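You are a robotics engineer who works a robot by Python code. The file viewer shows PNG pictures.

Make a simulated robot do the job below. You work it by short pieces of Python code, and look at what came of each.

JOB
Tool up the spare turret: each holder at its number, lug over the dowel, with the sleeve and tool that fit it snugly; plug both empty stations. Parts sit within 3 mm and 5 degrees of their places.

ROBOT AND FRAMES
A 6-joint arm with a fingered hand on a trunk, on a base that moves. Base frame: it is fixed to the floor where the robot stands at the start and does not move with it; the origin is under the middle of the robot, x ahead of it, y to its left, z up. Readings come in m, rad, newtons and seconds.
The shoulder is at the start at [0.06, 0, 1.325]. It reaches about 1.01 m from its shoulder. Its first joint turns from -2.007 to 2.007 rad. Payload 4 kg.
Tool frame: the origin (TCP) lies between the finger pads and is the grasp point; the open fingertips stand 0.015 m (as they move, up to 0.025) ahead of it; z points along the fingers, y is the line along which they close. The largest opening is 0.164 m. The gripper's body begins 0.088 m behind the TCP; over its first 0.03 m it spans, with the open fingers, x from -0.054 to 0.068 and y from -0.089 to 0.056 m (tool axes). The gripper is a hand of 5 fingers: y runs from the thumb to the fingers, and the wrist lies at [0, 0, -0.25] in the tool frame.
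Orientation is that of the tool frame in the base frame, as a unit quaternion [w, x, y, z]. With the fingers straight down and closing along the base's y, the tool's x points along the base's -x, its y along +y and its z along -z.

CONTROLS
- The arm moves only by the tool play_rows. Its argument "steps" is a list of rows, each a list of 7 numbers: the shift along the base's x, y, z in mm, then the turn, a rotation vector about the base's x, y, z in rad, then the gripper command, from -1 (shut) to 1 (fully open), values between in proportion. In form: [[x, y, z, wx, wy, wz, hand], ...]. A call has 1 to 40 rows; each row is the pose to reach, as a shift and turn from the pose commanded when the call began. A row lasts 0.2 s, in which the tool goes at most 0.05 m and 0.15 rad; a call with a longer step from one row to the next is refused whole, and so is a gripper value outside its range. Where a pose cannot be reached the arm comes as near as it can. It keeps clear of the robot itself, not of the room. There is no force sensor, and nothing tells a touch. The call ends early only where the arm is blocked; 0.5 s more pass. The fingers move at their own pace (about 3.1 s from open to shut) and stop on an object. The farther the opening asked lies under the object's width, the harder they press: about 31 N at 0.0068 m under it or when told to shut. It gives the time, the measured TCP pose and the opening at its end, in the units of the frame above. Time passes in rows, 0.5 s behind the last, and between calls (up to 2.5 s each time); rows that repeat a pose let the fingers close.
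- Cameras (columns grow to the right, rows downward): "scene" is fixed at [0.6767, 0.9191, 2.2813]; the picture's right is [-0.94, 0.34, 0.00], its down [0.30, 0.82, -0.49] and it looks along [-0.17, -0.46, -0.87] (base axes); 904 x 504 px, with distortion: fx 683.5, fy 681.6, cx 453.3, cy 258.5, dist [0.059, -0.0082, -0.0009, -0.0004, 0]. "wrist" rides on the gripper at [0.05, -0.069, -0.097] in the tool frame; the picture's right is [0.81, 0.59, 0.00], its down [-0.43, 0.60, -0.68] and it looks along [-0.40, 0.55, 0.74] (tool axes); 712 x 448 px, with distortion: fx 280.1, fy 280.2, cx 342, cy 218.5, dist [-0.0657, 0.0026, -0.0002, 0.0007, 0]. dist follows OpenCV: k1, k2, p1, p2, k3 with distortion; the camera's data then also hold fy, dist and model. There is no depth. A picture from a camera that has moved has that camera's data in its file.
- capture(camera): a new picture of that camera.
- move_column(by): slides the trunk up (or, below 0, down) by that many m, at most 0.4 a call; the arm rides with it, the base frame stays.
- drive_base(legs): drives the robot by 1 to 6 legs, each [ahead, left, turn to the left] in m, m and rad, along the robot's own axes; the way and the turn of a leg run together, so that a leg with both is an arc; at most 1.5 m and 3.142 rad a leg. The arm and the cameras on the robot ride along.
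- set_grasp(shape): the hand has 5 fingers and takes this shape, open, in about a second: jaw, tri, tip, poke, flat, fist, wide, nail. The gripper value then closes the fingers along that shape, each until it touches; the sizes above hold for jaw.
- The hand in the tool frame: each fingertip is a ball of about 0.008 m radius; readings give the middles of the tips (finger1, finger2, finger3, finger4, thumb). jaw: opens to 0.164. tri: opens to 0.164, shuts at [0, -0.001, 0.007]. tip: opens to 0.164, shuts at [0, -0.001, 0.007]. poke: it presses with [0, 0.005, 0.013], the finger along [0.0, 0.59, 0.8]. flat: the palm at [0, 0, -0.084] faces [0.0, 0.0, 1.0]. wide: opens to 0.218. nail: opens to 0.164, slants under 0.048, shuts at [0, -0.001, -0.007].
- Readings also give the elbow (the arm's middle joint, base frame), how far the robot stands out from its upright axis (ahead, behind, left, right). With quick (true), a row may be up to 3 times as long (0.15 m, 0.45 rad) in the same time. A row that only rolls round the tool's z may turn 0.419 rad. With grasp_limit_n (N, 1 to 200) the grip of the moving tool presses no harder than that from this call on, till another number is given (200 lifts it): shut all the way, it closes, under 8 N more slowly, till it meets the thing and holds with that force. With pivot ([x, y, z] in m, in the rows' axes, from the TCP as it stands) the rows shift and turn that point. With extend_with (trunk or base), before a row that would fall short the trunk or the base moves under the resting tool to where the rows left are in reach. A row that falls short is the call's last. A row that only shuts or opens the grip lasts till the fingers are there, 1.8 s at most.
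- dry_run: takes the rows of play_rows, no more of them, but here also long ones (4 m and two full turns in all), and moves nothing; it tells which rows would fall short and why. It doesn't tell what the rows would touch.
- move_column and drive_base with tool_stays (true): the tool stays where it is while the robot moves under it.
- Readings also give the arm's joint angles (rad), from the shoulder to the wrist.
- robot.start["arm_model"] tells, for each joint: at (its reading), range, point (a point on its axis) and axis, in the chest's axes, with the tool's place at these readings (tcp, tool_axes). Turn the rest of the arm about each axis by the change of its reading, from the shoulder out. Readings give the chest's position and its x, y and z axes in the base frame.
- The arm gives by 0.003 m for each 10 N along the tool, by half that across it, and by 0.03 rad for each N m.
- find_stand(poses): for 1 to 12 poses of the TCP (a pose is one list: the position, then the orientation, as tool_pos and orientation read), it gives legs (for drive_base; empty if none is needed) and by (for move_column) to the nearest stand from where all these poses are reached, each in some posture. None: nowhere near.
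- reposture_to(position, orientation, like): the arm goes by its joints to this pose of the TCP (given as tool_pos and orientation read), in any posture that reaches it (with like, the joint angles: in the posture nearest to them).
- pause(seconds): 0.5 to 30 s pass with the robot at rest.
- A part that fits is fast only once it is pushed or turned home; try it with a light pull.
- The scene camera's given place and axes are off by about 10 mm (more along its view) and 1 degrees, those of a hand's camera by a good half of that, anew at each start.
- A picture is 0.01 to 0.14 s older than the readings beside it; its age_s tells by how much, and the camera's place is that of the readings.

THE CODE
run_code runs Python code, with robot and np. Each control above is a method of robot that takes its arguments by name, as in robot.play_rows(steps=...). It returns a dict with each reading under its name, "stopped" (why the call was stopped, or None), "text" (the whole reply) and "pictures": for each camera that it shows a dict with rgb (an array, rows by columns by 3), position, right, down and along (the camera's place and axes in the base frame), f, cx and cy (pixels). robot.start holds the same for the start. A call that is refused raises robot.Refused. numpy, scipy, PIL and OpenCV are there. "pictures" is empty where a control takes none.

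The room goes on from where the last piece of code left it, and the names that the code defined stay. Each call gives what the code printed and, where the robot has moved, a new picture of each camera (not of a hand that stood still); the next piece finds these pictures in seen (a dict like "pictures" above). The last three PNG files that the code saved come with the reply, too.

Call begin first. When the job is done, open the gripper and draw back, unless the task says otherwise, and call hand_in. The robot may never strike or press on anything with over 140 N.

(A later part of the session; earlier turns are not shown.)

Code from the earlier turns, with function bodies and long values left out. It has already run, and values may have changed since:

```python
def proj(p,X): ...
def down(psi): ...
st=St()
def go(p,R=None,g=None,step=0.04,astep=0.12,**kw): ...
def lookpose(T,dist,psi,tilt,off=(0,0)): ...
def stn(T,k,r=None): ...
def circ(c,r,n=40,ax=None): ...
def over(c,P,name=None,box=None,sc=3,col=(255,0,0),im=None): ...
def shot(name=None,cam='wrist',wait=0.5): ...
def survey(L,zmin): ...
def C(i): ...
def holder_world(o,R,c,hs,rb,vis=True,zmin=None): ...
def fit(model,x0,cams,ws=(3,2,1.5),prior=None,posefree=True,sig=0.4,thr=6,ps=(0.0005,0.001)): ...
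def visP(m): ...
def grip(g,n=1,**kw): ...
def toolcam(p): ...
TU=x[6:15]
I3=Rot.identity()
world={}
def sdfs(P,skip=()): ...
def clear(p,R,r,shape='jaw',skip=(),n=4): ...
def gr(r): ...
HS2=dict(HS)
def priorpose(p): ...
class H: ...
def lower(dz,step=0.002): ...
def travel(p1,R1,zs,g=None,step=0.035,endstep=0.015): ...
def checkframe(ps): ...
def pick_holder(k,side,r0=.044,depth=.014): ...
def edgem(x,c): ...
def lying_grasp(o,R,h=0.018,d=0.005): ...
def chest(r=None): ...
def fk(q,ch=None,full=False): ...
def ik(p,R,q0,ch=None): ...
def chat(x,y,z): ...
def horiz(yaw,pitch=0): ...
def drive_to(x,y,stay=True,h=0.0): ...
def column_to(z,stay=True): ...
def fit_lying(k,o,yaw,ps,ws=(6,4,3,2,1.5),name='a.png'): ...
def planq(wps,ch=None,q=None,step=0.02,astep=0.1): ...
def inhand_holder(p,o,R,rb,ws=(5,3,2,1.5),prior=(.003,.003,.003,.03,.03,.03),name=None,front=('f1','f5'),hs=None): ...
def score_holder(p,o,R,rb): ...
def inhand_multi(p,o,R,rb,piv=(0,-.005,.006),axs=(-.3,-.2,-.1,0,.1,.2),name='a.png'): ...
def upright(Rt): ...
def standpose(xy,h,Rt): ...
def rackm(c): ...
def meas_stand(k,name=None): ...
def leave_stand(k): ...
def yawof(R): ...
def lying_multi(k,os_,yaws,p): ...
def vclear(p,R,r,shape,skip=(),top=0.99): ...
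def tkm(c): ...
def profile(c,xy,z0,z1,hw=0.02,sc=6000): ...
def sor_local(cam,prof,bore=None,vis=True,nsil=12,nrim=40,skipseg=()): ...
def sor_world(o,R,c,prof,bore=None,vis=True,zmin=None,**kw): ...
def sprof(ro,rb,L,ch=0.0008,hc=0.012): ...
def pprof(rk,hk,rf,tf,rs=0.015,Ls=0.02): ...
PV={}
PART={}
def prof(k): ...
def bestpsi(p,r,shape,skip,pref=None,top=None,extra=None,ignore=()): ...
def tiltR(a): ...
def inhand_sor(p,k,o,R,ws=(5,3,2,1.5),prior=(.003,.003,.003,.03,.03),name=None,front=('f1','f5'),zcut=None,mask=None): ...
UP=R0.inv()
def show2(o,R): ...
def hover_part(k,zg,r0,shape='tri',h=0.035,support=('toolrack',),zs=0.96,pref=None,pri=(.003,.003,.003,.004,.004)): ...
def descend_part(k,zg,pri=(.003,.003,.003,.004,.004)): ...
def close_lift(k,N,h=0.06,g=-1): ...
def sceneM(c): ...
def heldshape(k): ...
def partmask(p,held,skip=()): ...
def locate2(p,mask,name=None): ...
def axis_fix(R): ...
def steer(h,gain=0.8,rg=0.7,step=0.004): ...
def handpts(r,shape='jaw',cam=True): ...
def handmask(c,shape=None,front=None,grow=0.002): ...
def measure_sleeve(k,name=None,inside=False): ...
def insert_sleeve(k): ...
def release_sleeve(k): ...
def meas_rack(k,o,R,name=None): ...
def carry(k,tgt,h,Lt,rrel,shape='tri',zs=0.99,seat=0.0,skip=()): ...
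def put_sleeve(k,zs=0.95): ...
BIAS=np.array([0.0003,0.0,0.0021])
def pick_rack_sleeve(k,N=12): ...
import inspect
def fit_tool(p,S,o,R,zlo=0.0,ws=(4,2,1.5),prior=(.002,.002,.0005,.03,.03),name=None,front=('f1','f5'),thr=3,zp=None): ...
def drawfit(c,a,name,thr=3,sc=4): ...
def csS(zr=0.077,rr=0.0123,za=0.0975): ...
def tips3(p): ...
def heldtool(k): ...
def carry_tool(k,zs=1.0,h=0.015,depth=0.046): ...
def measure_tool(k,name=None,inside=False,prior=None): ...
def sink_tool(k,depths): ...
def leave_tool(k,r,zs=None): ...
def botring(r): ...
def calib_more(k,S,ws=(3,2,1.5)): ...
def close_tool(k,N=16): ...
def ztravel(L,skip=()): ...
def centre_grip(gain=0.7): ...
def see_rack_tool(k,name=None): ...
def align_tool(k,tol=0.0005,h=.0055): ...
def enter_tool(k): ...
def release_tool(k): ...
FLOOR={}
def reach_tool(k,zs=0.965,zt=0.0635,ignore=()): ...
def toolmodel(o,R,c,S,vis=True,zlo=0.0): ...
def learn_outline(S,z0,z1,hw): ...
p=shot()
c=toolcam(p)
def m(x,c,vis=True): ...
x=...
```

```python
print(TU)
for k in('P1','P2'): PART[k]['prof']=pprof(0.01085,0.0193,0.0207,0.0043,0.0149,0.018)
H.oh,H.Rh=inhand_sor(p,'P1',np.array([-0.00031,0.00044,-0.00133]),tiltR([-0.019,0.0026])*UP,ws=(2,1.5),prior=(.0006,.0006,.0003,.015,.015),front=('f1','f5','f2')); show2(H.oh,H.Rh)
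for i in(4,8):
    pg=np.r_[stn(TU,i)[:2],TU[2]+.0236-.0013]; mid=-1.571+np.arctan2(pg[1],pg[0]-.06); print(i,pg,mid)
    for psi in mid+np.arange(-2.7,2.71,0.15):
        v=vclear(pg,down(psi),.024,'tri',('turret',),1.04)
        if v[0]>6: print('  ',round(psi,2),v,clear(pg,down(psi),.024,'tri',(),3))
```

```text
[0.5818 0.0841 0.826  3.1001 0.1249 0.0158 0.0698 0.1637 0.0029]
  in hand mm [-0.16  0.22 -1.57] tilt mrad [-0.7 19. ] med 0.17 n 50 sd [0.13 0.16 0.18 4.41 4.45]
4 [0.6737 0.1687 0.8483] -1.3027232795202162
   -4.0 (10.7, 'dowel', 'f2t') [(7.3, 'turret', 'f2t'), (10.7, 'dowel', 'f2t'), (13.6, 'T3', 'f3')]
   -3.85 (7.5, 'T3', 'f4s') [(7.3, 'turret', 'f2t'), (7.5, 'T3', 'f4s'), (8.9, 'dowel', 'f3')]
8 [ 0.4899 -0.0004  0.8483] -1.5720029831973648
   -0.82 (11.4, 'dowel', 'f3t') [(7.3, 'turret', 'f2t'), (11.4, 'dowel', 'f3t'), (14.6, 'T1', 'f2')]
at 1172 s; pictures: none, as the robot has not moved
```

```python
print(HS2)
for i in(4,8):
    pg=np.r_[stn(TU,i)[:2],TU[2]+.0236-.0013]; mid=-1.571+np.arctan2(pg[1],pg[0]-.06); print(i,pg,mid)
    for psi in mid+np.arange(-3.15,3.15,0.05):
        v=vclear(pg,down(psi),.0235,'tri',('turret',),1.04)
        if v[0]>3: print('  ',round(psi,2),'q7 %.2f'%(mid-psi),v,clear(pg,down(psi),.0235,'tri',('turret',),3))
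```

```text
'f4s') [(5.8, 'disc', 'f4s'), (8.5, 'T5', 'f3'), (18.4, 'A', 'f5')]
   -2.35 q7 1.05 (5.8, 'disc', 'f4s') [(5.8, 'disc', 'f4s'), (8.6, 'T5', 'f3'), (16.6, 'A', 'f5')]
   -2.3 q7 1.00 (5.8, 'disc', 'f4s') [(5.8, 'disc', 'f4s'), (9.1, 'T5', 'f3'), (15.1, 'A', 'f5')]
   -2.25 q7 0.95 (5.8, 'disc', 'f4s') [(5.8, 'disc', 'f4s'), (9.7, 'T5', 'f3'), (13.7, 'A', 'f5')]
   -2.2 q7 0.90 (5.8, 'disc', 'f4s') [(5.8, 'disc', 'f4s'), (10.3, 'T5', 'f3'), (12.5, 'A', 'f5')]
   -2.15 q7 0.85 (5.8, 'disc', 'f4s') [(5.8, 'disc', 'f4s'), (11.1, 'T5', 'f3'), (11.6, 'A', 'f5')]
   -2.1 q7 0.80 (5.8, 'disc', 'f4s') [(5.8, 'disc', 'f4s'), (11.0, 'A', 'f5'), (12.0, 'T5', 'f3')]
   -2.05 q7 0.75 (5.8, 'disc', 'f4s') [(5.8, 'disc', 'f4s'), (10.6, 'A', 'f5'), (11.5, 'T3', 'f5')]
   -2.0 q7 0.70 (5.8, 'disc', 'f4s') [(5.8, 'disc', 'f4s'), (10.4, 'A', 'f5'), (10.6, 'T3', 'f5')]
   -1.95 q7 0.65 (5.8, 'disc', 'f4s') [(5.8, 'disc', 'f4s'), (9.8, 'T3', 'f5'), (10.6, 'A', 'f5')]
   -1.9 q7 0.60 (5.8, 'disc', 'f4s') [(5.8, 'disc', 'f4s'), (9.2, 'T3', 'f5'), (11.0, 'A', 'f5')]
   -1.85 q7 0.55 (5.8, 'disc', 'f4s') [(5.8, 'disc', 'f4s'), (8.6, 'T3', 'f5'), (9.0, 'mill', 'cam')]
   -1.8 q7 0.50 (4.4, 'mill', 'cam') [(4.4, 'mill', 'cam'), (5.8, 'disc', 'f4s'), (8.2, 'T3', 'f5')]
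   -0.15 q7 -1.15 (3.3, 'T3', 'f1s') [(3.3, 'T3', 'f1s'), (5.8, 'disc', 'f1s'), (6.5, 'dowel', 'f1s')]
   -0.1 q7 -1.20 (5.8, 'disc', 'f1s') [(5.8, 'disc', 'f1s'), (6.8, 'T3', 'f1s'), (10.7, 'dowel', 'f1s')]
   -0.05 q7 -1.25 (5.8, 'disc', 'f1s') [(5.8, 'disc', 'f1s'), (10.6, 'T3', 'f1s'), (10.6, 'T5', 'f5')]
   -0.0 q7 -1.30 (5.8, 'disc', 'f1s') [(5.8, 'disc', 'f1s'), (9.6, 'T5', 'f5'), (14.7, 'T3', 'f1s')]
   0.05 q7 -1.35 (5.8, 'disc', 'f1s') [(5.8, 'disc', 'f1s'), (8.8, 'T5', 'f5'), (17.3, 'dowel', 'f5t')]
   0.1 q7 -1.40 (5.8, 'disc', 'f1s') [(5.8, 'disc', 'f1s'), (8.5, 'T5', 'f5'), (18.4, 'dowel', 'f5t')]
   0.15 q7 -1.45 (5.8, 'disc', 'f1s') [(5.8, 'disc', 'f1s'), (8.5, 'T5', 'f5'), (17.1, 'A', 'f2')]
   0.2 q7 -1.50 (5.8, 'disc', 'f1s') [(5.8, 'disc', 'f1s'), (8.9, 'T5', 'f5'), (15.5, 'A', 'f2')]
   0.25 q7 -1.55 (5.8, 'disc', 'f1s') [(5.8, 'disc', 'f1s'), (9.5, 'T5', 'f5'), (14.0, 'A', 'f2')]
   0.3 q7 -1.60 (5.8, 'disc', 'f1s') [(5.8, 'disc', 'f1s'), (10.2, 'T5', 'f5'), (12.8, 'A', 'f2')]
   0.35 q7 -1.65 (5.8, 'disc', 'f1s') [(5.8, 'disc', 'f1s'), (10.9, 'T5', 'f5'), (11.8, 'A', 'f2')]
   0.4 q7 -1.70 (5.8, 'disc', 'f1s') [(5.8, 'disc', 'f1s'), (11.1, 'A', 'f2'), (11.8, 'T5', 'f5')]
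   0.45 q7 -1.75 (5.8, 'disc', 'f1s') [(5.8, 'disc', 'f1s'), (10.6, 'A', 'f2'), (11.8, 'T3', 'f2')]
   0.5 q7 -1.80 (5.8, 'disc', 'f1s') [(5.8, 'disc', 'f1s'), (10.4, 'A', 'f2'), (10.8, 'T3', 'f2')]
   0.55 q7 -1.85 (5.8, 'disc', 'f1s') [(5.8, 'disc', 'f1s'), (10.0, 'T3', 'f2'), (10.5, 'A', 'f2')]
   0.6 q7 -1.90 (5.8, 'disc', 'f1s') [(5.8, 'disc', 'f1s'), (9.3, 'T3', 'f2'), (10.9, 'A', 'f2')]
   0.65 q7 -1.95 (5.8, 'disc', 'f1s') [(5.8, 'disc', 'f1s'), (8.7, 'T3', 'f2'), (11.5, 'A', 'f2')]
   0.7 q7 -2.00 (5.8, 'disc', 'f1s') [(5.8, 'disc', 'f1s'), (8.3, 'T3', 'f2'), (12.4, 'A', 'f2')]
   0.75 q7 -2.05 (5.8, 'disc', 'f1s') [(5.8, 'disc', 'f1s'), (8.2, 'T3', 'f2'), (13.5, 'A', 'f2')]
   0.8 q7 -2.10 (5.8, 'disc', 'f1s') [(5.8, 'disc', 'f1s'), (8.4, 'T3', 'f2'), (13.1, 'cdrill', 'cam')]
   0.85 q7 -2.15 (5.8, 'disc', 'f1s') [(5.8, 'disc', 'f1s'), (9.1, 'T3', 'f2'), (11.7, 'cdrill', 'cam')]
   0.9 q7 -2.20 (5.8, 'disc', 'f1s') [(5.8, 'disc', 'f1s'), (10.1, 'T3', 'f2'), (10.9, 'cdrill', 'cam')]
   0.95 q7 -2.25 (5.8, 'disc', 'f1s') [(5.8, 'disc', 'f1s'), (8.0, 'T5', 'f1s'), (10.6, 'cdrill', 'cam')]
   1.0 q7 -2.30 (4.5, 'T5', 'f1s') [(4.5, 'T5', 'f1s'), (5.8, 'disc', 'f1s'), (7.7, 'dowel', 'f1s')]
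8 [ 0.4899 -0.0004  0.8483] -1.5720029831973648
   -3.27 q7 1.70 (5.1, 'T7', 'f1s') [(5.1, 'T7', 'f1s'), (5.8, 'disc', 'f1s'), (8.3, 'dowel', 'f1s')]
   -3.22 q7 1.65 (5.8, 'disc', 'f1s') [(5.8, 'disc', 'f1s'), (8.8, 'T7', 'f1s'), (11.2, 'T1', 'f5')]
   -3.17 q7 1.60 (5.8, 'disc', 'f1s') [(5.8, 'disc', 'f1s'), (10.0, 'T1', 'f5'), (12.8, 'T7', 'f1s')]
   -3.12 q7 1.55 (5.8, 'disc', 'f1s') [(5.8, 'disc', 'f1s'), (9.1, 'T1', 'f5'), (16.6, 'dowel', 'f5t')]
   -3.07 q7 1.50 (5.8, 'disc', 'f1s') [(5.8, 'disc', 'f1s'), (8.6, 'T1', 'f5'), (17.8, 'dowel', 'f5t')]
   -3.02 q7 1.45 (5.8, 'disc', 'f1s') [(5.8, 'disc', 'f1s'), (8.4, 'T1', 'f5'), (17.8, 'E', 'f5')]
   -2.97 q7 1.40 (5.8, 'disc', 'f1s') [(5.8, 'disc', 'f1s'), (8.6, 'T1', 'f5'), (16.7, 'E', 'f5')]
   -2.92 q7 1.35 (5.8, 'disc', 'f1s') [(5.8, 'disc', 'f1s'), (9.1, 'T1', 'f5'), (15.8, 'E', 'f5')]
   -2.87 q7 1.30 (5.8, 'disc', 'f1s') [(5.8, 'disc', 'f1s'), (9.7, 'T1', 'f5'), (15.2, 'E', 'f5')]
   -2.82 q7 1.25 (5.8, 'disc', 'f1s') [(5.8, 'disc', 'f1s'), (10.4, 'T1', 'f5'), (14.4, 'T7', 'f2')]
   -2.77 q7 1.20 (5.8, 'disc', 'f1s') [(5.8, 'disc', 'f1s'), (11.2, 'T1', 'f5'), (13.4, 'T7', 'f2')]
   -2.72 q7 1.15 (5.8, 'disc', 'f1s') [(5.8, 'disc', 'f1s'), (12.0, 'T1', 'f5'), (12.3, 'T7', 'f2')]
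   -2.67 q7 1.10 (5.8, 'disc', 'f1s') [(5.8, 'disc', 'f1s'), (11.4, 'T7', 'f2'), (13.0, 'T1', 'f5')]
   -2.62 q7 1.05 (5.8, 'disc', 'f1s') [(5.8, 'disc', 'f1s'), (10.6, 'T7', 'f2'), (11.5, 'reamer', 'cam')]
   -2.57 q7 1.00 (5.8, 'disc', 'f1s') [(5.8, 'disc', 'f1s'), (6.9, 'reamer', 'cam'), (9.8, 'T7', 'f2')]
   -0.97 q7 -0.60 (5.1, 'T1', 'f1s') [(5.1, 'T1', 'f1s'), (8.4, 'dowel', 'f2'), (10.7, 'T7', 'f3')]
   -0.92 q7 -0.65 (9.4, 'T1', 'f1s') [(9.4, 'T1', 'f1s'), (9.5, 'dowel', 'f2'), (12.0, 'T7', 'f3')]
   -0.87 q7 -0.70 (10.7, 'dowel', 'f2t') [(10.7, 'dowel', 'f2t'), (13.6, 'T7', 'f3'), (13.7, 'T1', 'f1s')]
   -0.82 q7 -0.75 (11.6, 'dowel', 'f3t') [(11.6, 'dowel', 'f3t'), (14.8, 'T1', 'f2'), (15.4, 'T7', 'f3')]
   -0.77 q7 -0.80 (10.5, 'dowel', 'f3t') [(10.5, 'dowel', 'f3t'), (12.4, 'T7', 'f4s'), (13.1, 'T1', 'f2')]
   -0.72 q7 -0.85 (8.1, 'T7', 'f4s') [(8.1, 'T7', 'f4s'), (9.3, 'dowel', 'f3'), (11.6, 'T1', 'f2')]
   -0.67 q7 -0.90 (3.7, 'T7', 'f4s') [(3.7, 'T7', 'f4s'), (8.2, 'dowel', 'f3'), (10.3, 'T1', 'f2')]
   0.48 q7 -2.05 (3.8, 'T7', 'f4s') [(3.8, 'T7', 'f4s'), (5.8, 'disc', 'f4s'), (6.7, 'dowel', 'f4s')]
   0.53 q7 -2.10 (5.8, 'disc', 'f4s') [(5.8, 'disc', 'f4s'), (7.3, 'T7', 'f4s'), (10.9, 'dowel', 'f4s')]
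   0.58 q7 -2.15 (5.8, 'disc', 'f4s') [(5.8, 'disc', 'f4s'), (10.4, 'T1', 'f3'), (11.2, 'T7', 'f4s')]
   0.63 q7 -2.20 (5.8, 'disc', 'f4s') [(5.8, 'disc', 'f4s'), (9.4, 'T1', 'f3'), (15.2, 'T7', 'f4s')]
   0.68 q7 -2.25 (5.8, 'disc', 'f4s') [(5.8, 'disc', 'f4s'), (8.7, 'T1', 'f3'), (17.3, 'dowel', 'f3t')]
   0.73 q7 -2.30 (5.8, 'disc', 'f4s') [(5.8, 'disc', 'f4s'), (8.4, 'T1', 'f3'), (18.3, 'E', 'f3')]
   0.78 q7 -2.35 (5.8, 'disc', 'f4s') [(5.8, 'disc', 'f4s'), (8.5, 'T1', 'f3'), (17.1, 'E', 'f3')]
   0.83 q7 -2.40 (5.8, 'disc', 'f4s') [(5.8, 'disc', 'f4s'), (8.9, 'T1', 'f3'), (16.1, 'E', 'f3')]
   0.88 q7 -2.45 (5.8, 'disc', 'f4s') [(5.8, 'disc', 'f4s'), (9.5, 'T1', 'f3'), (15.4, 'E', 'f3')]
   0.93 q7 -2.50 (5.8, 'disc', 'f4s') [(5.8, 'disc', 'f4s'), (10.1, 'T1', 'f3'), (14.9, 'T7', 'f5')]
   0.98 q7 -2.55 (5.8, 'disc', 'f4s') [(5.8, 'disc', 'f4s'), (10.9, 'T1', 'f3'), (13.8, 'T7', 'f5')]
   1.03 q7 -2.60 (5.8, 'disc', 'f4s') [(5.8, 'disc', 'f4s'), (11.7, 'T1', 'f3'), (12.7, 'T7', 'f5')]
   1.08 q7 -2.65 (5.8, 'disc', 'f4s') [(5.8, 'disc', 'f4s'), (11.8, 'T7', 'f5'), (12.6, 'T1', 'f3')]
   1.13 q7 -2.70 (5.8, 'disc', 'f4s') [(5.8, 'disc', 'f4s'), (10.9, 'T7', 'f5'), (13.6, 'T1', 'f3')]
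   1.18 q7 -2.75 (5.8, 'disc', 'f4s') [(5.8, 'disc', 'f4s'), (10.1, 'T7', 'f5'), (14.7, 'T1', 'f3')]
   1.23 q7 -2.80 (5.8, 'disc', 'f4s') [(5.8, 'disc', 'f4s'), (9.4, 'T7', 'f5'), (15.9, 'T1', 'f3')]
   1.28 q7 -2.85 (5.8, 'disc', 'f4s') [(5.8, 'disc', 'f4s'), (8.9, 'T7', 'f5'), (17.2, 'T1', 'f3')]
   1.33 q7 -2.90 (5.8, 'disc', 'f4s') [(5.8, 'disc', 'f4s'), (8.4, 'T7', 'f5'), (13.9, 'tap', 'cam')]
   1.38 q7 -2.95 (5.8, 'disc', 'f4s') [(5.8, 'disc', 'f4s'), (8.3, 'T7', 'f5'), (9.8, 'tap', 'cam')]
   1.43 q7 -3.00 (5.8, 'disc', 'f4s') [(5.8, 'disc', 'f4s'), (5.8, 'tap', 'cam'), (8.6, 'T7', 'f5')]
at 1172 s; pictures: none, as the robot has not moved
```

```python
LP=0.0193+0.0043+0.018
def measure_plug(k,name=None,inside=False):
    p=shot(); H.p=p; o=stn(TU,PART[k]['st']); zc=priorpose(p)[0][2]-o[2]
    H.oh,H.Rh=inhand_sor(p,k,*H.ref,ws=(2,1.5),zcut=zc-0.002,prior=(.0007,.0007,.0004 if inside else .0002,.008,.008),front=('f1','f5','f2')); m1=(round(float(fit.med),2),fit.n)
    mask=partmask(p,heldshape(k)); tp,tR,c=locate2(p,mask)
    def m(x,c,vis=True):
        P,Tn=circ(x[:3]-[0,0,.0015],TU[5],40); d=c['position']-P; e=(P-x[:3])[:,:2]/TU[5]; return P,Tn,(d[:,:2]*e).sum(1)/d[:,2]<0.3
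    H.tgt=o.copy(); x=o
    if not inside:
        try: x=fit(m,o,[c],ws=(2,1.5),prior=[.0006,.0006,.0001],posefree=False,thr=4,sig=0.6); H.tgt=x[:3]
        except Exception as e: print(e)
    H.o,H.R,H.tp=tp+tR.apply(H.oh),tR*H.Rh,tp; H.tip=H.o+H.R.apply([0,0,-LP])
    print('  in hand',(H.oh*1000).round(1),m1,'| tip err',((H.tip-H.tgt)*1000).round(2),'top err',((H.o-H.tgt)*1000).round(2),'axis',(H.R.apply([0,0,1.])[:2]*1000).round(1),'| push %.1f'%((st.mp-st.p)[2]*1000),'hole',((x-o)*1000).round(1),H.loc,'gap',p['gap'])
    if name:
        uv=proj(c,H.tgt)[0]; box=(uv[0]-100,uv[1]-70,uv[0]+100,uv[1]+130); im=over(c,visP(m(x,c)),box=box,sc=4); over(c,visP(sor_world(H.o,H.R,c,prof(k),None,zmin=H.tgt[2])),name,box=box,sc=4,col=(0,255,255),im=im)
def carry_plug(k,psi,h=0.015):
    world.pop(k,None); H.ref=(H.oh,H.Rh); tgt=stn(TU,PART[k]['st']); Rt=down(psi); tip=H.oh+H.Rh.apply([0,0,-LP]); pt=tgt+[0,0,h]-Rt.apply(tip)
    print(vclear(pt-[0,0,h+.018],Rt,.0235,'tri',('turret','disc'),1.04))
    P_,R_,lab_=handpts(0.0235,'tri'); i=lab_.index('cam'); print('camera',sorted((round(float(v[i]-R_[i]),3),kk) for kk,v in sdfs(Rt.apply(P_)+pt-[0,0,h+.018],()).items())[:2])
    travel(pt-BIAS,Rt,ztravel(0.045),step=0.025,endstep=0.008)
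carry_plug('P1',-2.2); measure_plug('P1','a.png')
```

```text
(10.9, 'T5', 'f3')
camera [(0.04, 'mill'), (0.067, 'A')]
  in hand [-0.2  0.6 -1.7] (0.15, 50) | tip err [ 0.17 -0.15 13.8 ] top err [-0.07  0.42 55.4 ] axis [-5.7 13.6] | push 2.6 hole [-0.6  0.1 -0. ] loc n 203 med 0.27 dp [-0.6 -0.4 -1. ] gap 0.0174
at 1184 s; pictures: scene, wrist, a.png
```

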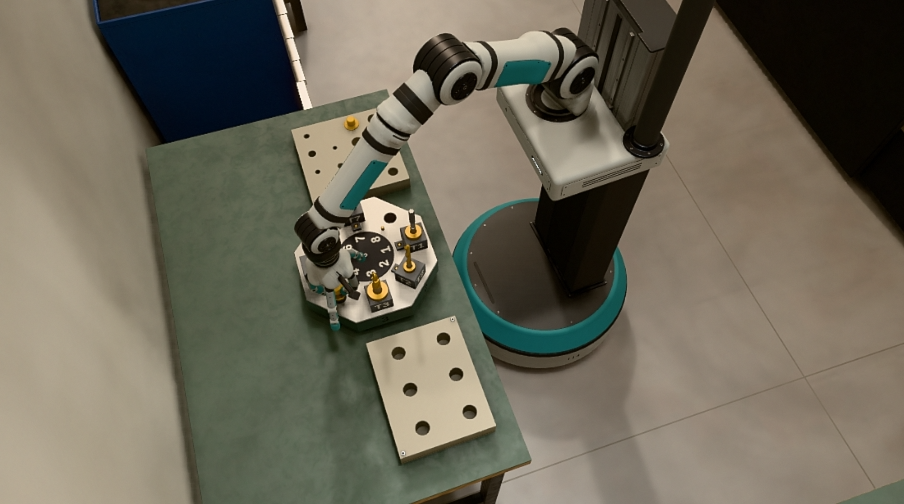

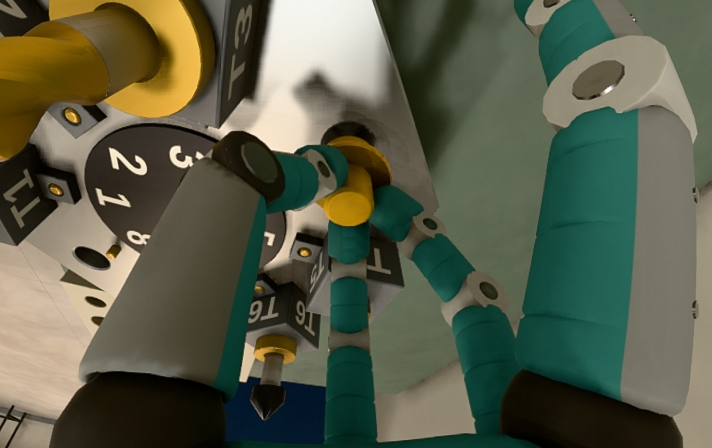

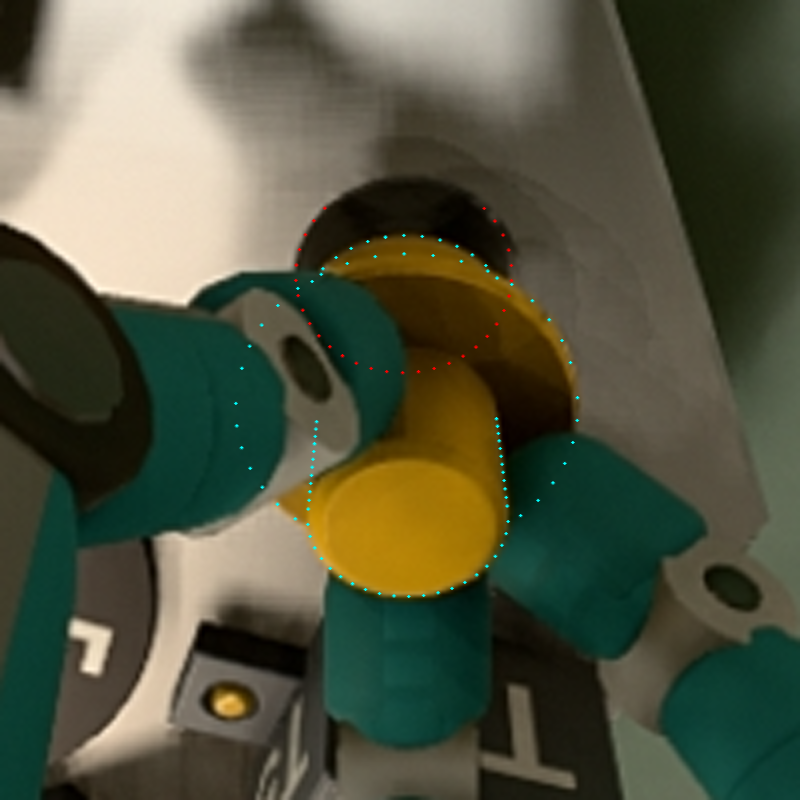

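```python
def insert_plug(k):
    H.ref=(H.oh,H.Rh); steer(.004,0.6,0.0,step=0.003); measure_plug(k,'b.png')
    if np.hypot(*(H.tip-H.tgt)[:2])>0.0009: steer(.003,0.6,0.0,step=0.002); measure_plug(k,'b.png')
    assert np.hypot(*(H.tip-H.tgt)[:2])<0.0012
    steer(-.006,0.4,0.0,step=0.0015); measure_plug(k,'a.png',True); assert H.tip[2]-H.tgt[2]<-0.004 and (st.mp-st.p)[2]<0.0048
    lower(H.o[2]-H.tgt[2]-.0236-.003,0.002); measure_plug(k,'a.png',True); assert H.o[2]-H.tgt[2]<0.0285
    lower(H.o[2]-H.tgt[2]-.0236+.0006,0.001); measure_plug(k,'a.png',True)
insert_plug('P1')
```

```text
in hand [-0.1  0.5 -1.8] (0.2, 52) | tip err [-0.39 -1.29  3.68] top err [-0.65 -0.56 45.27] axis [-6.2 17.5] | push 1.0 hole [-0.2  0.8 -0. ] loc n 187 med 0.29 dp [-0.6 -0.4 -0.9] gap 0.0174
  in hand [-0.1  0.6 -1.8] (0.17, 53) | tip err [-0.49 -0.14  3.3 ] top err [-0.76  0.58 44.89] axis [-6.5 17.1] | push 1.9 hole [-0.1  0.8 -0. ] loc n 188 med 0.29 dp [-0.7 -0.  -1.3] gap 0.0174
  in hand [-0.5  0.9 -1.9] (0.14, 40) | tip err [-0.12  0.13 -5.86] top err [-0.56  0.64 35.73] axis [-10.7  12.1] | push 2.8 hole [0. 0. 0.] loc n 186 med 0.24 dp [-0.2 -0.2 -1.3] gap 0.0174
  in hand [-0.5  1.2 -1.8] (0.23, 39) | tip err [  0.08  -0.15 -14.16] top err [-0.71  0.55 27.43] axis [-18.9  16.7] | push 2.6 hole [0. 0. 0.] loc n 194 med 0.28 dp [ 0.  -0.8 -0.9] gap 0.018
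  in hand [-0.2  1.1 -2. ] (0.13, 30) | tip err [  0.17   0.19 -18.28] top err [-0.3   0.72 23.31] axis [-11.3  12.6] | push 3.2 hole [0. 0. 0.] loc n 194 med 0.30 dp [-0.5 -0.3 -1.6] gap 0.0175
at 1192 s; pictures: scene, wrist, b.png, a.png
```

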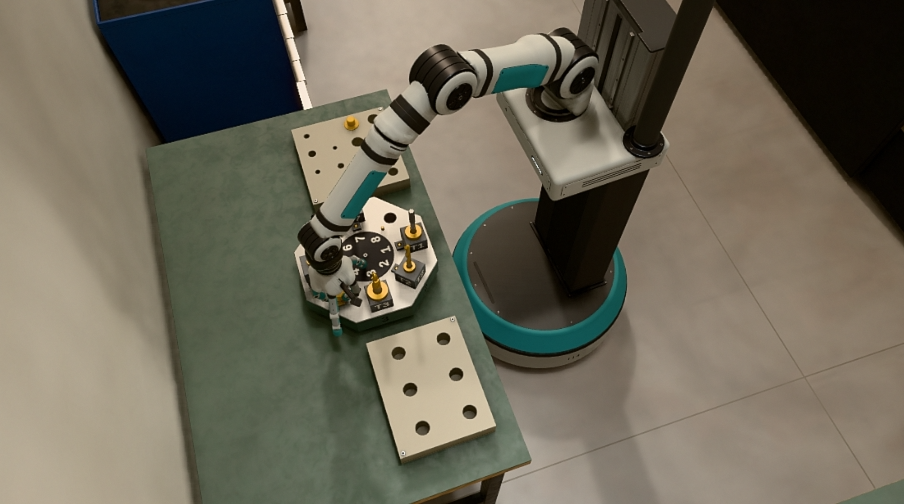

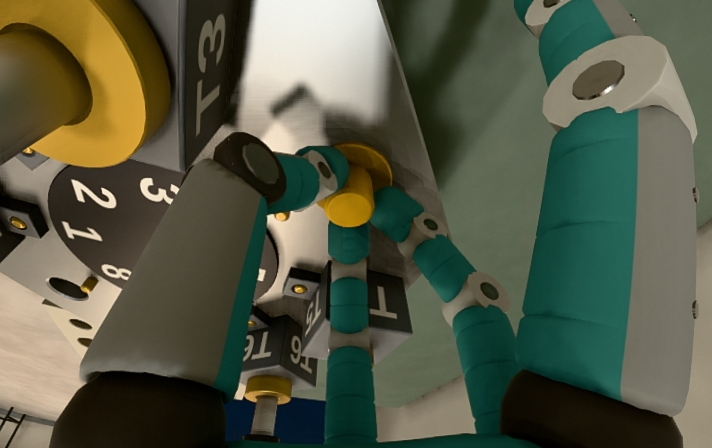

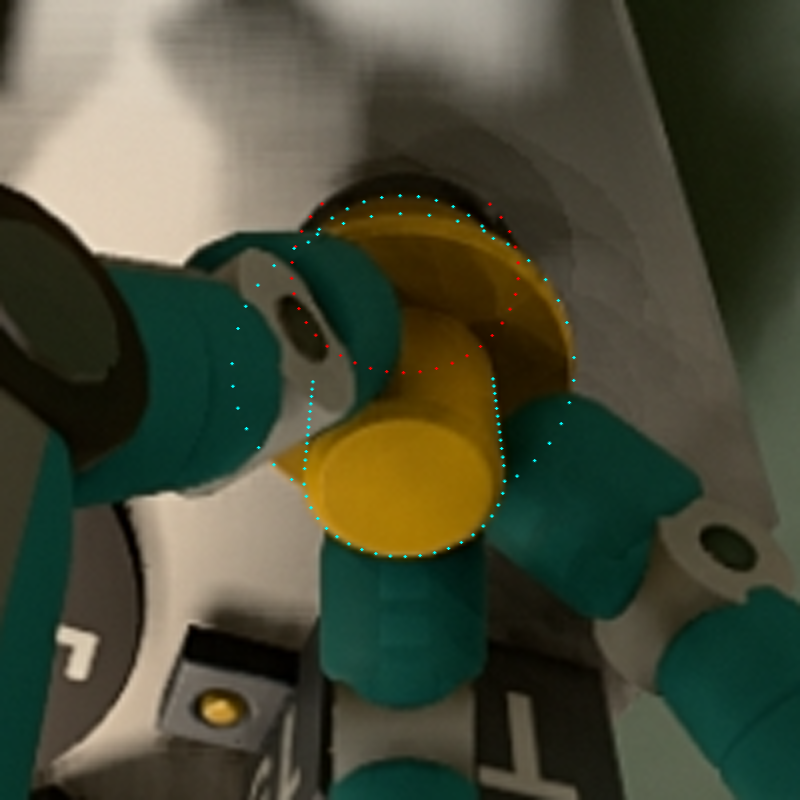

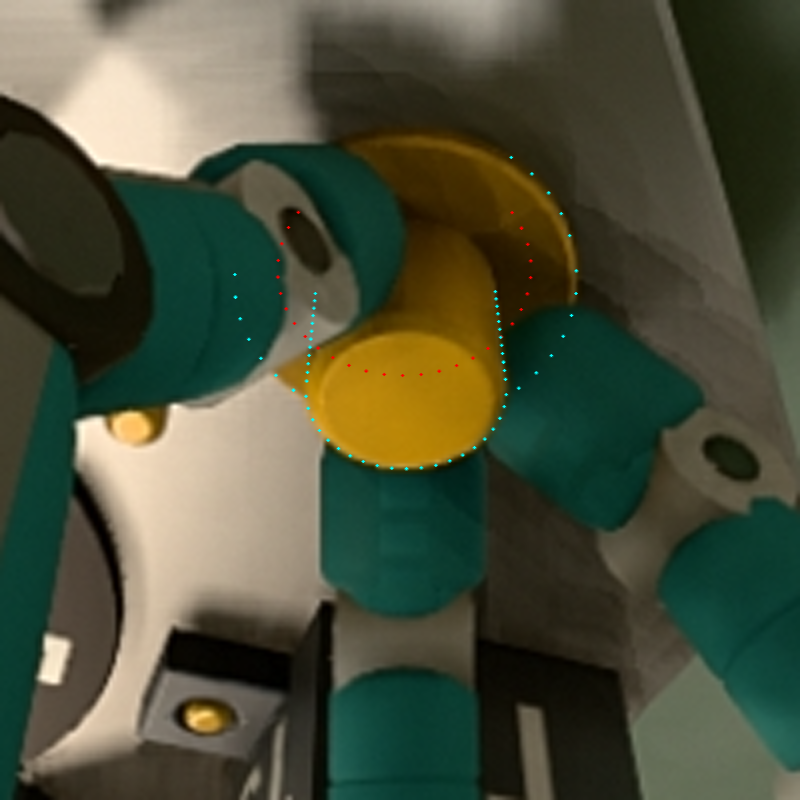

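```python
def release_plug(k):
    lower(.0015,.001); measure_plug(k,None,True); lower(-.001,.001)
    grip(gr(0.01085+.008+.0035),2); measure_plug(k,'b.png',True)
    world[k]=('cyl',np.r_[H.tgt[:2],H.tgt[2]+.0236],I3,[(0.011,-0.02,0.0),(0.021,-0.024,-0.02)])
    go(st.p+[0,0,.035],st.R,step=0.006,quiet=True); p=shot(); H.p=p
release_plug('P1')
```

```text
in hand [-0.4  1.4 -2. ] (0.15, 29) | tip err [  0.5   -0.52 -18.68] top err [ 0.03  0.02 22.91] axis [-11.4  12.9] | push 4.4 hole [0. 0. 0.] loc n 190 med 0.27 dp [-0.4 -0.4 -1.7] gap 0.0175
  in hand [-0.9  2.5 -2.5] (0.18, 53) | tip err [  0.77  -0.95 -19.04] top err [ 0.38 -0.31 22.55] axis [-9.3 15.4] | push 2.9 hole [0. 0. 0.] loc n 180 med 0.31 dp [-0.5 -0.4 -1. ] gap 0.0283
at 1199 s; pictures: scene, wrist, b.png
```

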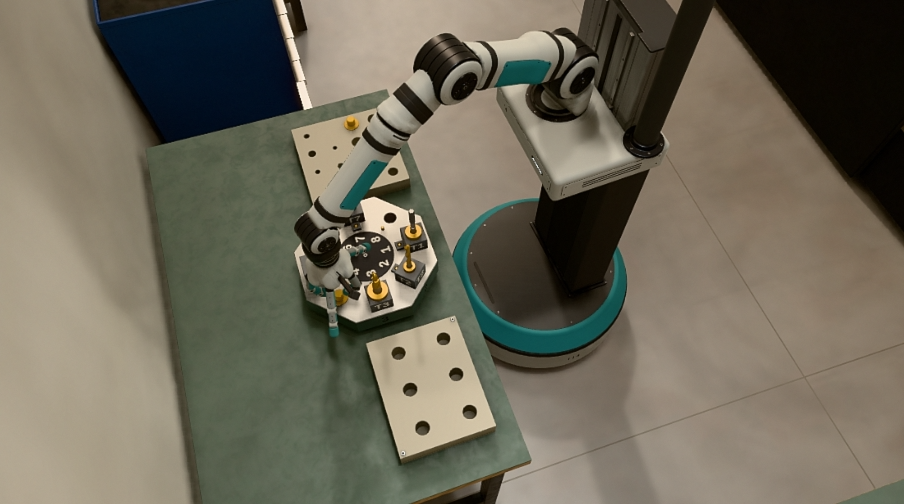

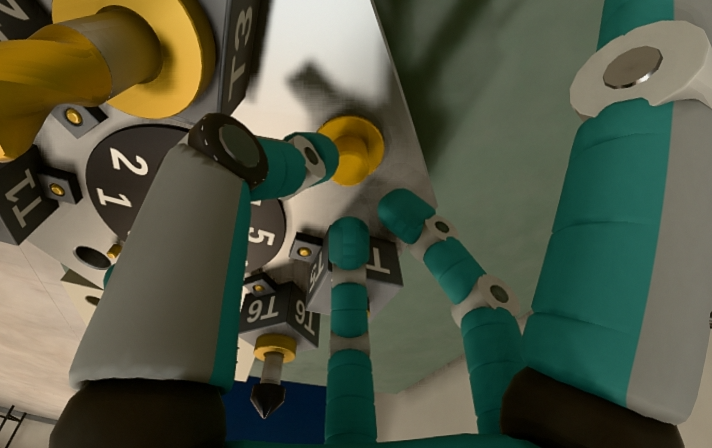

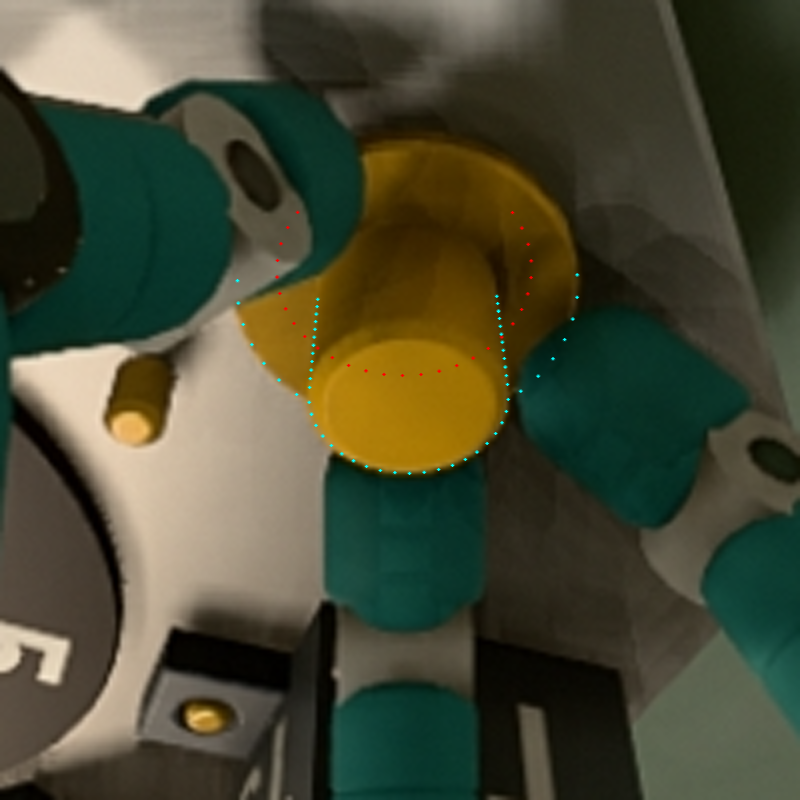

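```python
hover_part('P2',0.0075,0.01085+.008+.006,zs=ztravel(0.018),h=0.035,pref=-1.2); assert fit.n>35
descend_part('P2',0.0075,pri=(.002,.002,.0008,.004,.004)); assert abs(H.oh[2]+0.0005)<0.002
close_lift('P2',15,h=0.05)
```

```text
P2 psi -1.16 (50.4, 'table', 'f2t')
  in hand mm [-1.11 -0.42 35.18] tilt mrad [-1.1  1.1] med 0.22 n 51 sd [0.12 0.18 0.34 3.47 3.65]
  in hand mm [0.3  0.93 3.22] tilt mrad [0.3 2.3] med 0.44 n 65 sd [0.12 0.16 0.23 3.51 3.11]
  in hand mm [ 0.69 -0.13 -0.91] tilt mrad [-0.2  1.4] med 0.29 n 66 sd [0.11 0.16 0.2  3.44 2.94]
  gap 0.0174 [[8.8, 13.3, 6.1], [-9.1, 11.9, 5.8], [-0.5, -16.7, 6.3]]
  in hand mm [ 0.91 -0.5  -1.98] tilt mrad [-17.4  21.2] med 0.26 n 54 sd [0.13 0.18 0.2  8.07 5.5 ]
  in hand mm [ 0.92 -0.09 -1.55] tilt mrad [-17.   8.] med 0.19 n 62 sd [0.14 0.21 0.22 4.61 4.43]
  gap 0.017 [[9.1, 13.6, 6.3], [-8.3, 12.5, 5.7], [-0.5, -16.7, 6.3]]
at 1216 s; pictures: scene, wrist, a.png, b.png
```

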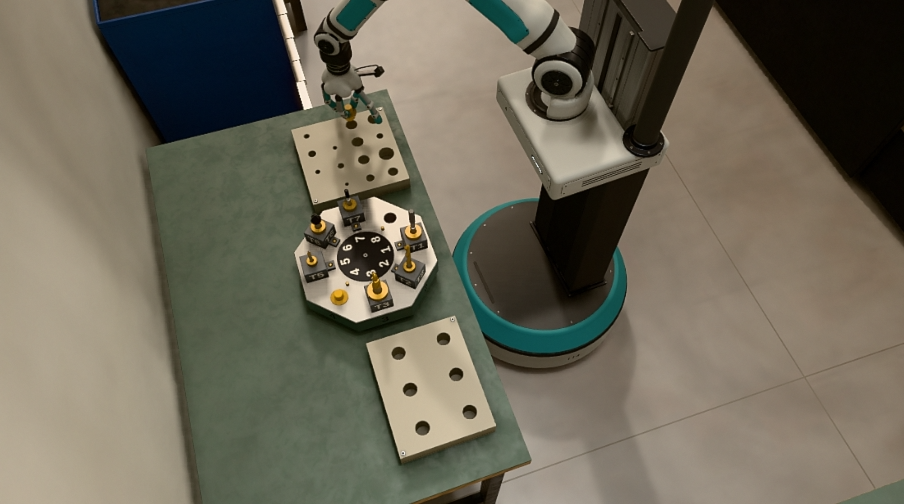

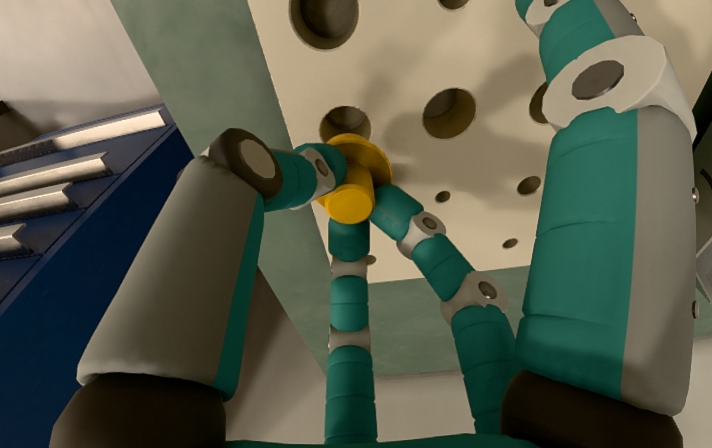

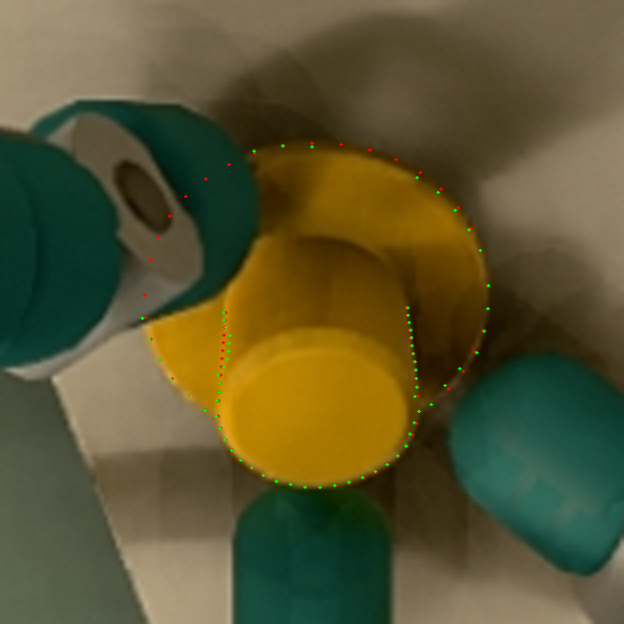

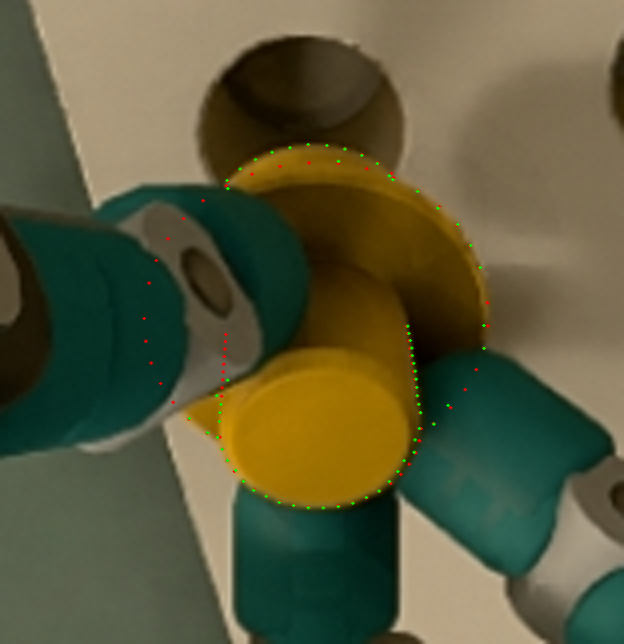

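```python
carry_plug('P2',-0.83); measure_plug('P2','a.png')
```

```text
(11.6, 'dowel', 'f2t')
camera [(0.086, 'reamer'), (0.096, 'T1')]
  in hand [ 0.7 -0.2 -1.7] (0.2, 50) | tip err [-0.26 -0.   14.34] top err [-0.48 -0.04 55.94] axis [-5.4 -0.9] | push 1.7 hole [-0.5  0.3  0. ] loc n 234 med 0.30 dp [-0.1 -0.4 -0.4] gap 0.0171
at 1227 s; pictures: scene, wrist, a.png
```

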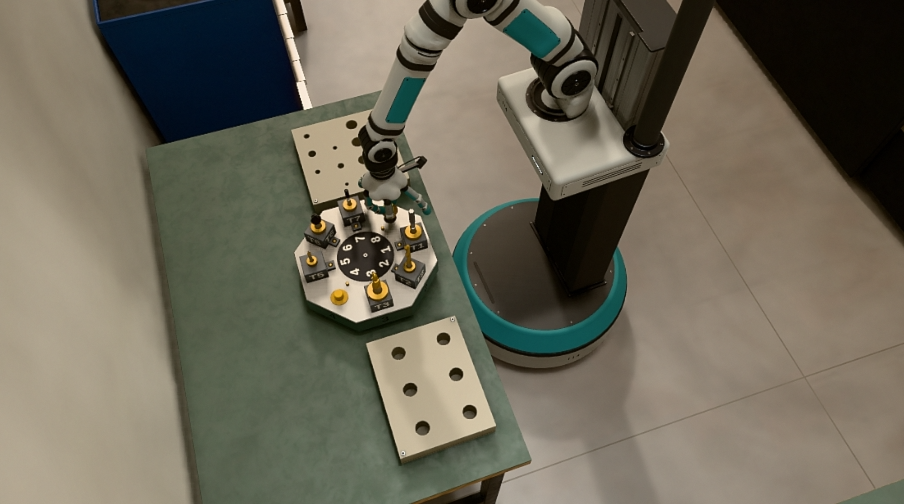

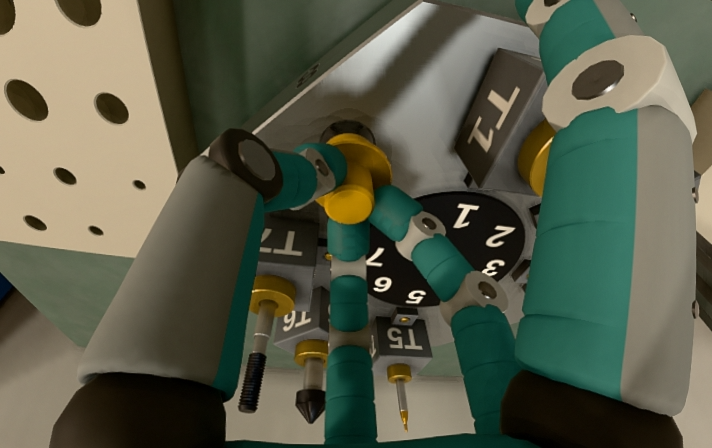

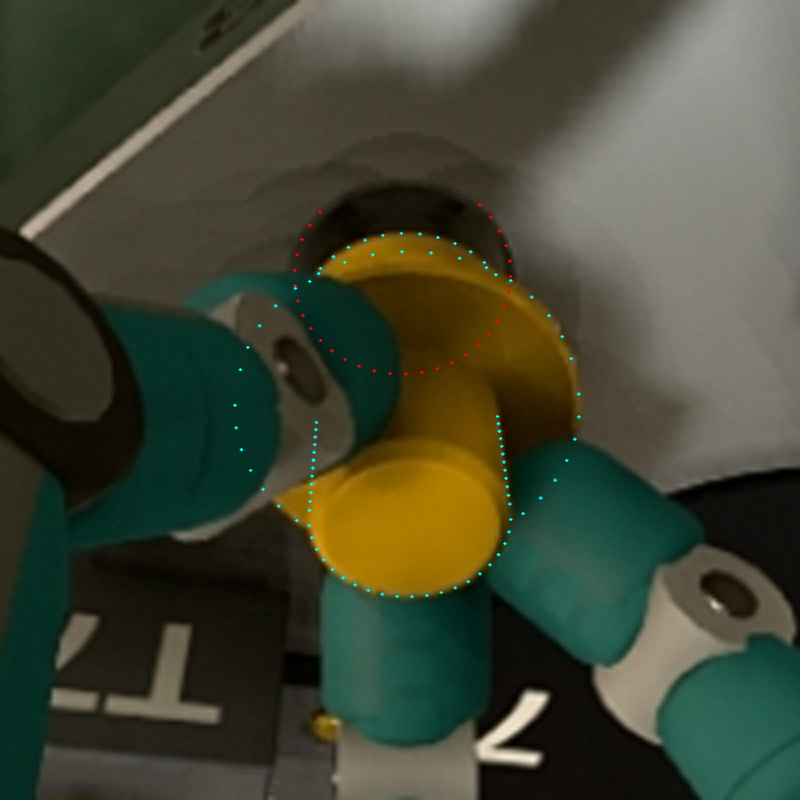

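```python
insert_plug('P2')
```

```text
in hand [ 0.5 -0.3 -1.8] (0.18, 54) | tip err [ 0.27 -0.04  4.4 ] top err [ 0.03 -0.32 46.  ] axis [-5.6 -6.8] | push 3.0 hole [-0.6  0.1 -0. ] loc n 228 med 0.31 dp [ 0.4  0.1 -0.8] gap 0.0171
  in hand [ 0.8 -0.2 -1.7] (0.22, 42) | tip err [-0.15  0.18 -5.72] top err [-0.74  0.16 35.88] axis [-14.2  -0.4] | push 4.2 hole [0. 0. 0.] loc n 214 med 0.30 dp [ 0.6 -0.8 -0.7] gap 0.0169
  in hand [ 0.6 -0.1 -1.7] (0.27, 41) | tip err [  0.1    0.19 -15.38] top err [-0.52  0.21 26.21] axis [-14.9   0.4] | push 3.6 hole [0. 0. 0.] loc n 196 med 0.37 dp [ 0.5 -1.2 -1.7] gap 0.0167
  in hand [ 0.6 -0.3 -2.1] (0.24, 28) | tip err [ -0.53   0.2  -17.79] top err [-0.81 -0.13 23.81] axis [-6.9 -7.7] | push 3.7 hole [0. 0. 0.] loc n 189 med 0.31 dp [ 1.1 -0.6 -0.8] gap 0.0171
at 1235 s; pictures: scene, wrist, b.png, a.png
```

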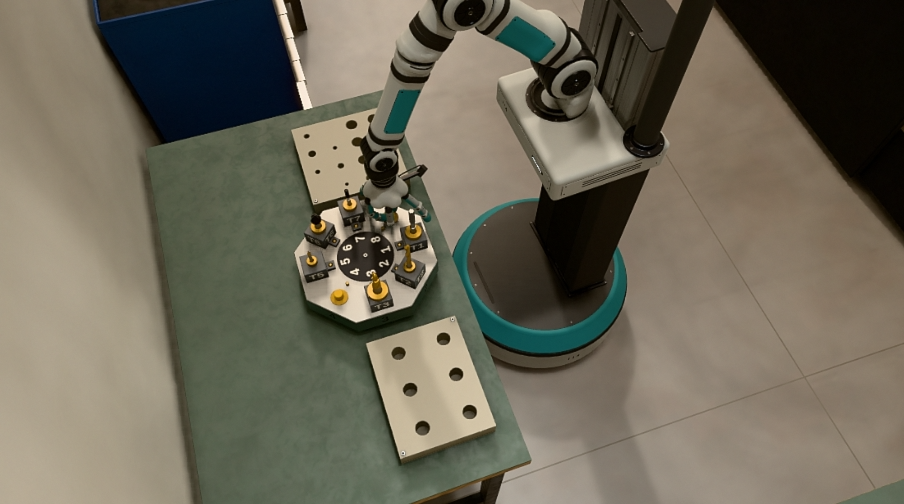

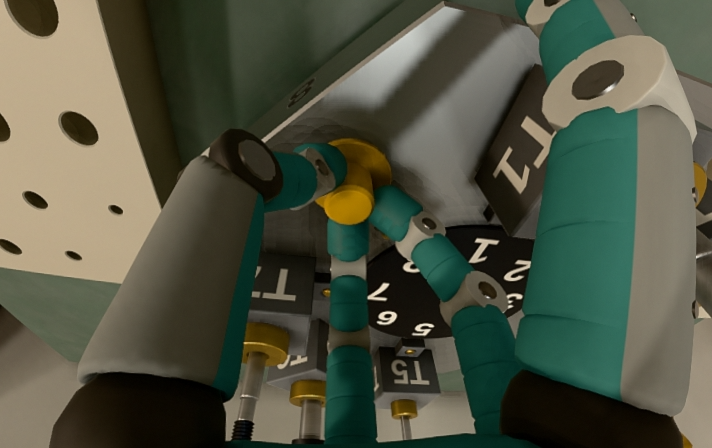

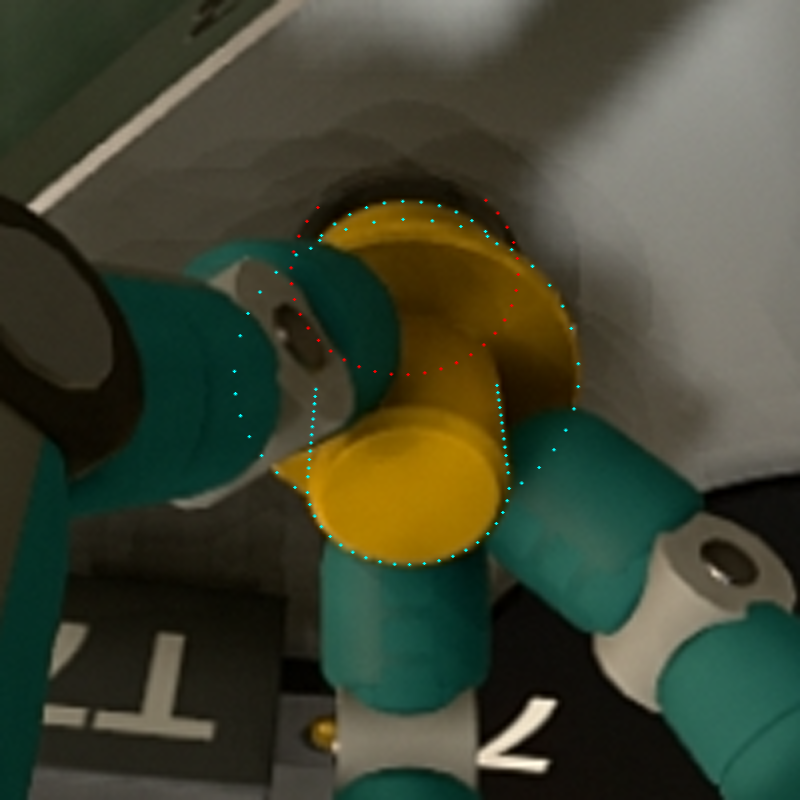

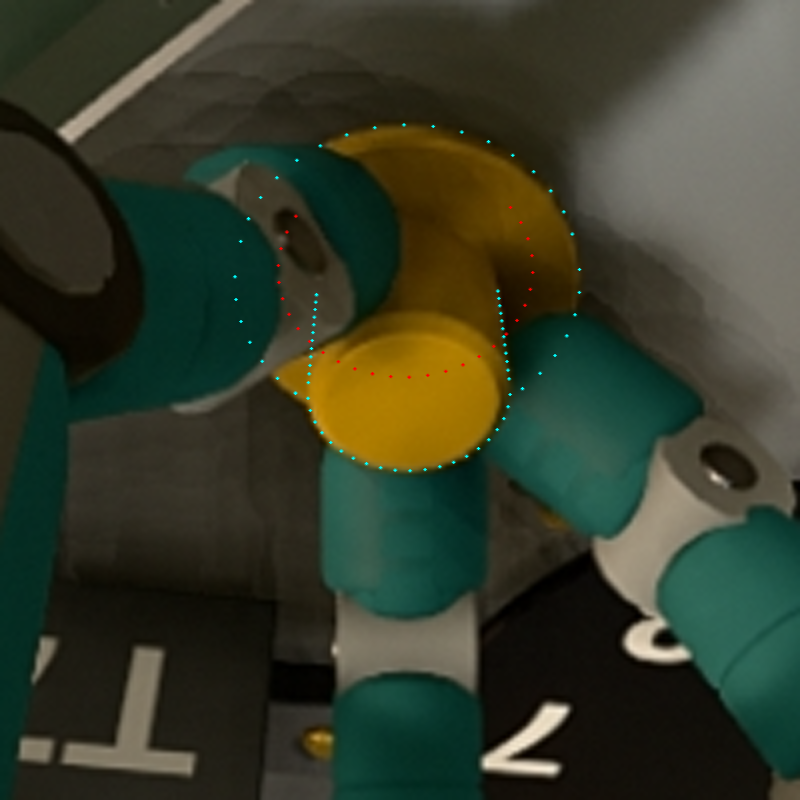

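```python
release_plug('P2'); go(np.r_[st.p[:2],1.05],st.R,step=0.015,quiet=True)
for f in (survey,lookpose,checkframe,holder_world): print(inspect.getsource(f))
```

```text
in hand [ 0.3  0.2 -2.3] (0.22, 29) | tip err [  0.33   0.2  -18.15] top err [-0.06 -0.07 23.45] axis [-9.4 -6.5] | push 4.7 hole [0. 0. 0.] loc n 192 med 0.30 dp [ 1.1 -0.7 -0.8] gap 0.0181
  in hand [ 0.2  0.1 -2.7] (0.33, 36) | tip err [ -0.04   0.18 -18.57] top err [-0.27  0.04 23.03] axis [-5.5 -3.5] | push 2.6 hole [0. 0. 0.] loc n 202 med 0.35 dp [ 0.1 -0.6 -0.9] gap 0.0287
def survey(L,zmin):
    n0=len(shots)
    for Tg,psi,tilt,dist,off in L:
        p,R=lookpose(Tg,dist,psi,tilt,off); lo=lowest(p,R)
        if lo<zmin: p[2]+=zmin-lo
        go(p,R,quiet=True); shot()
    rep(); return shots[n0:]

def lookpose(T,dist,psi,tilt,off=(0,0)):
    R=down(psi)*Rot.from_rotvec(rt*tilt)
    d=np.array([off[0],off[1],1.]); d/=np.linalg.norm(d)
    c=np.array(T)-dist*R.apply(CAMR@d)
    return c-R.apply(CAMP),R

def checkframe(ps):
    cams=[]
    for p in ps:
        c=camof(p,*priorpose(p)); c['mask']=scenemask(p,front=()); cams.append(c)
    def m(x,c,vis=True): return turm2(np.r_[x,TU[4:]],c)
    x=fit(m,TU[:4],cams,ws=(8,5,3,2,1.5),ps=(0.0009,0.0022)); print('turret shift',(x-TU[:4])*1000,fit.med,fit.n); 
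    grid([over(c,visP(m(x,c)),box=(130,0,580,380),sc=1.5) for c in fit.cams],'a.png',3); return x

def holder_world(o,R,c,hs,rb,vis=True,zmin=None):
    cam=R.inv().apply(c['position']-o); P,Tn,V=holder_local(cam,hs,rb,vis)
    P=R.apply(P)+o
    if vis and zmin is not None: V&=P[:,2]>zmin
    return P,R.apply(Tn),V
at 1245 s; pictures: scene, wrist, b.png
```

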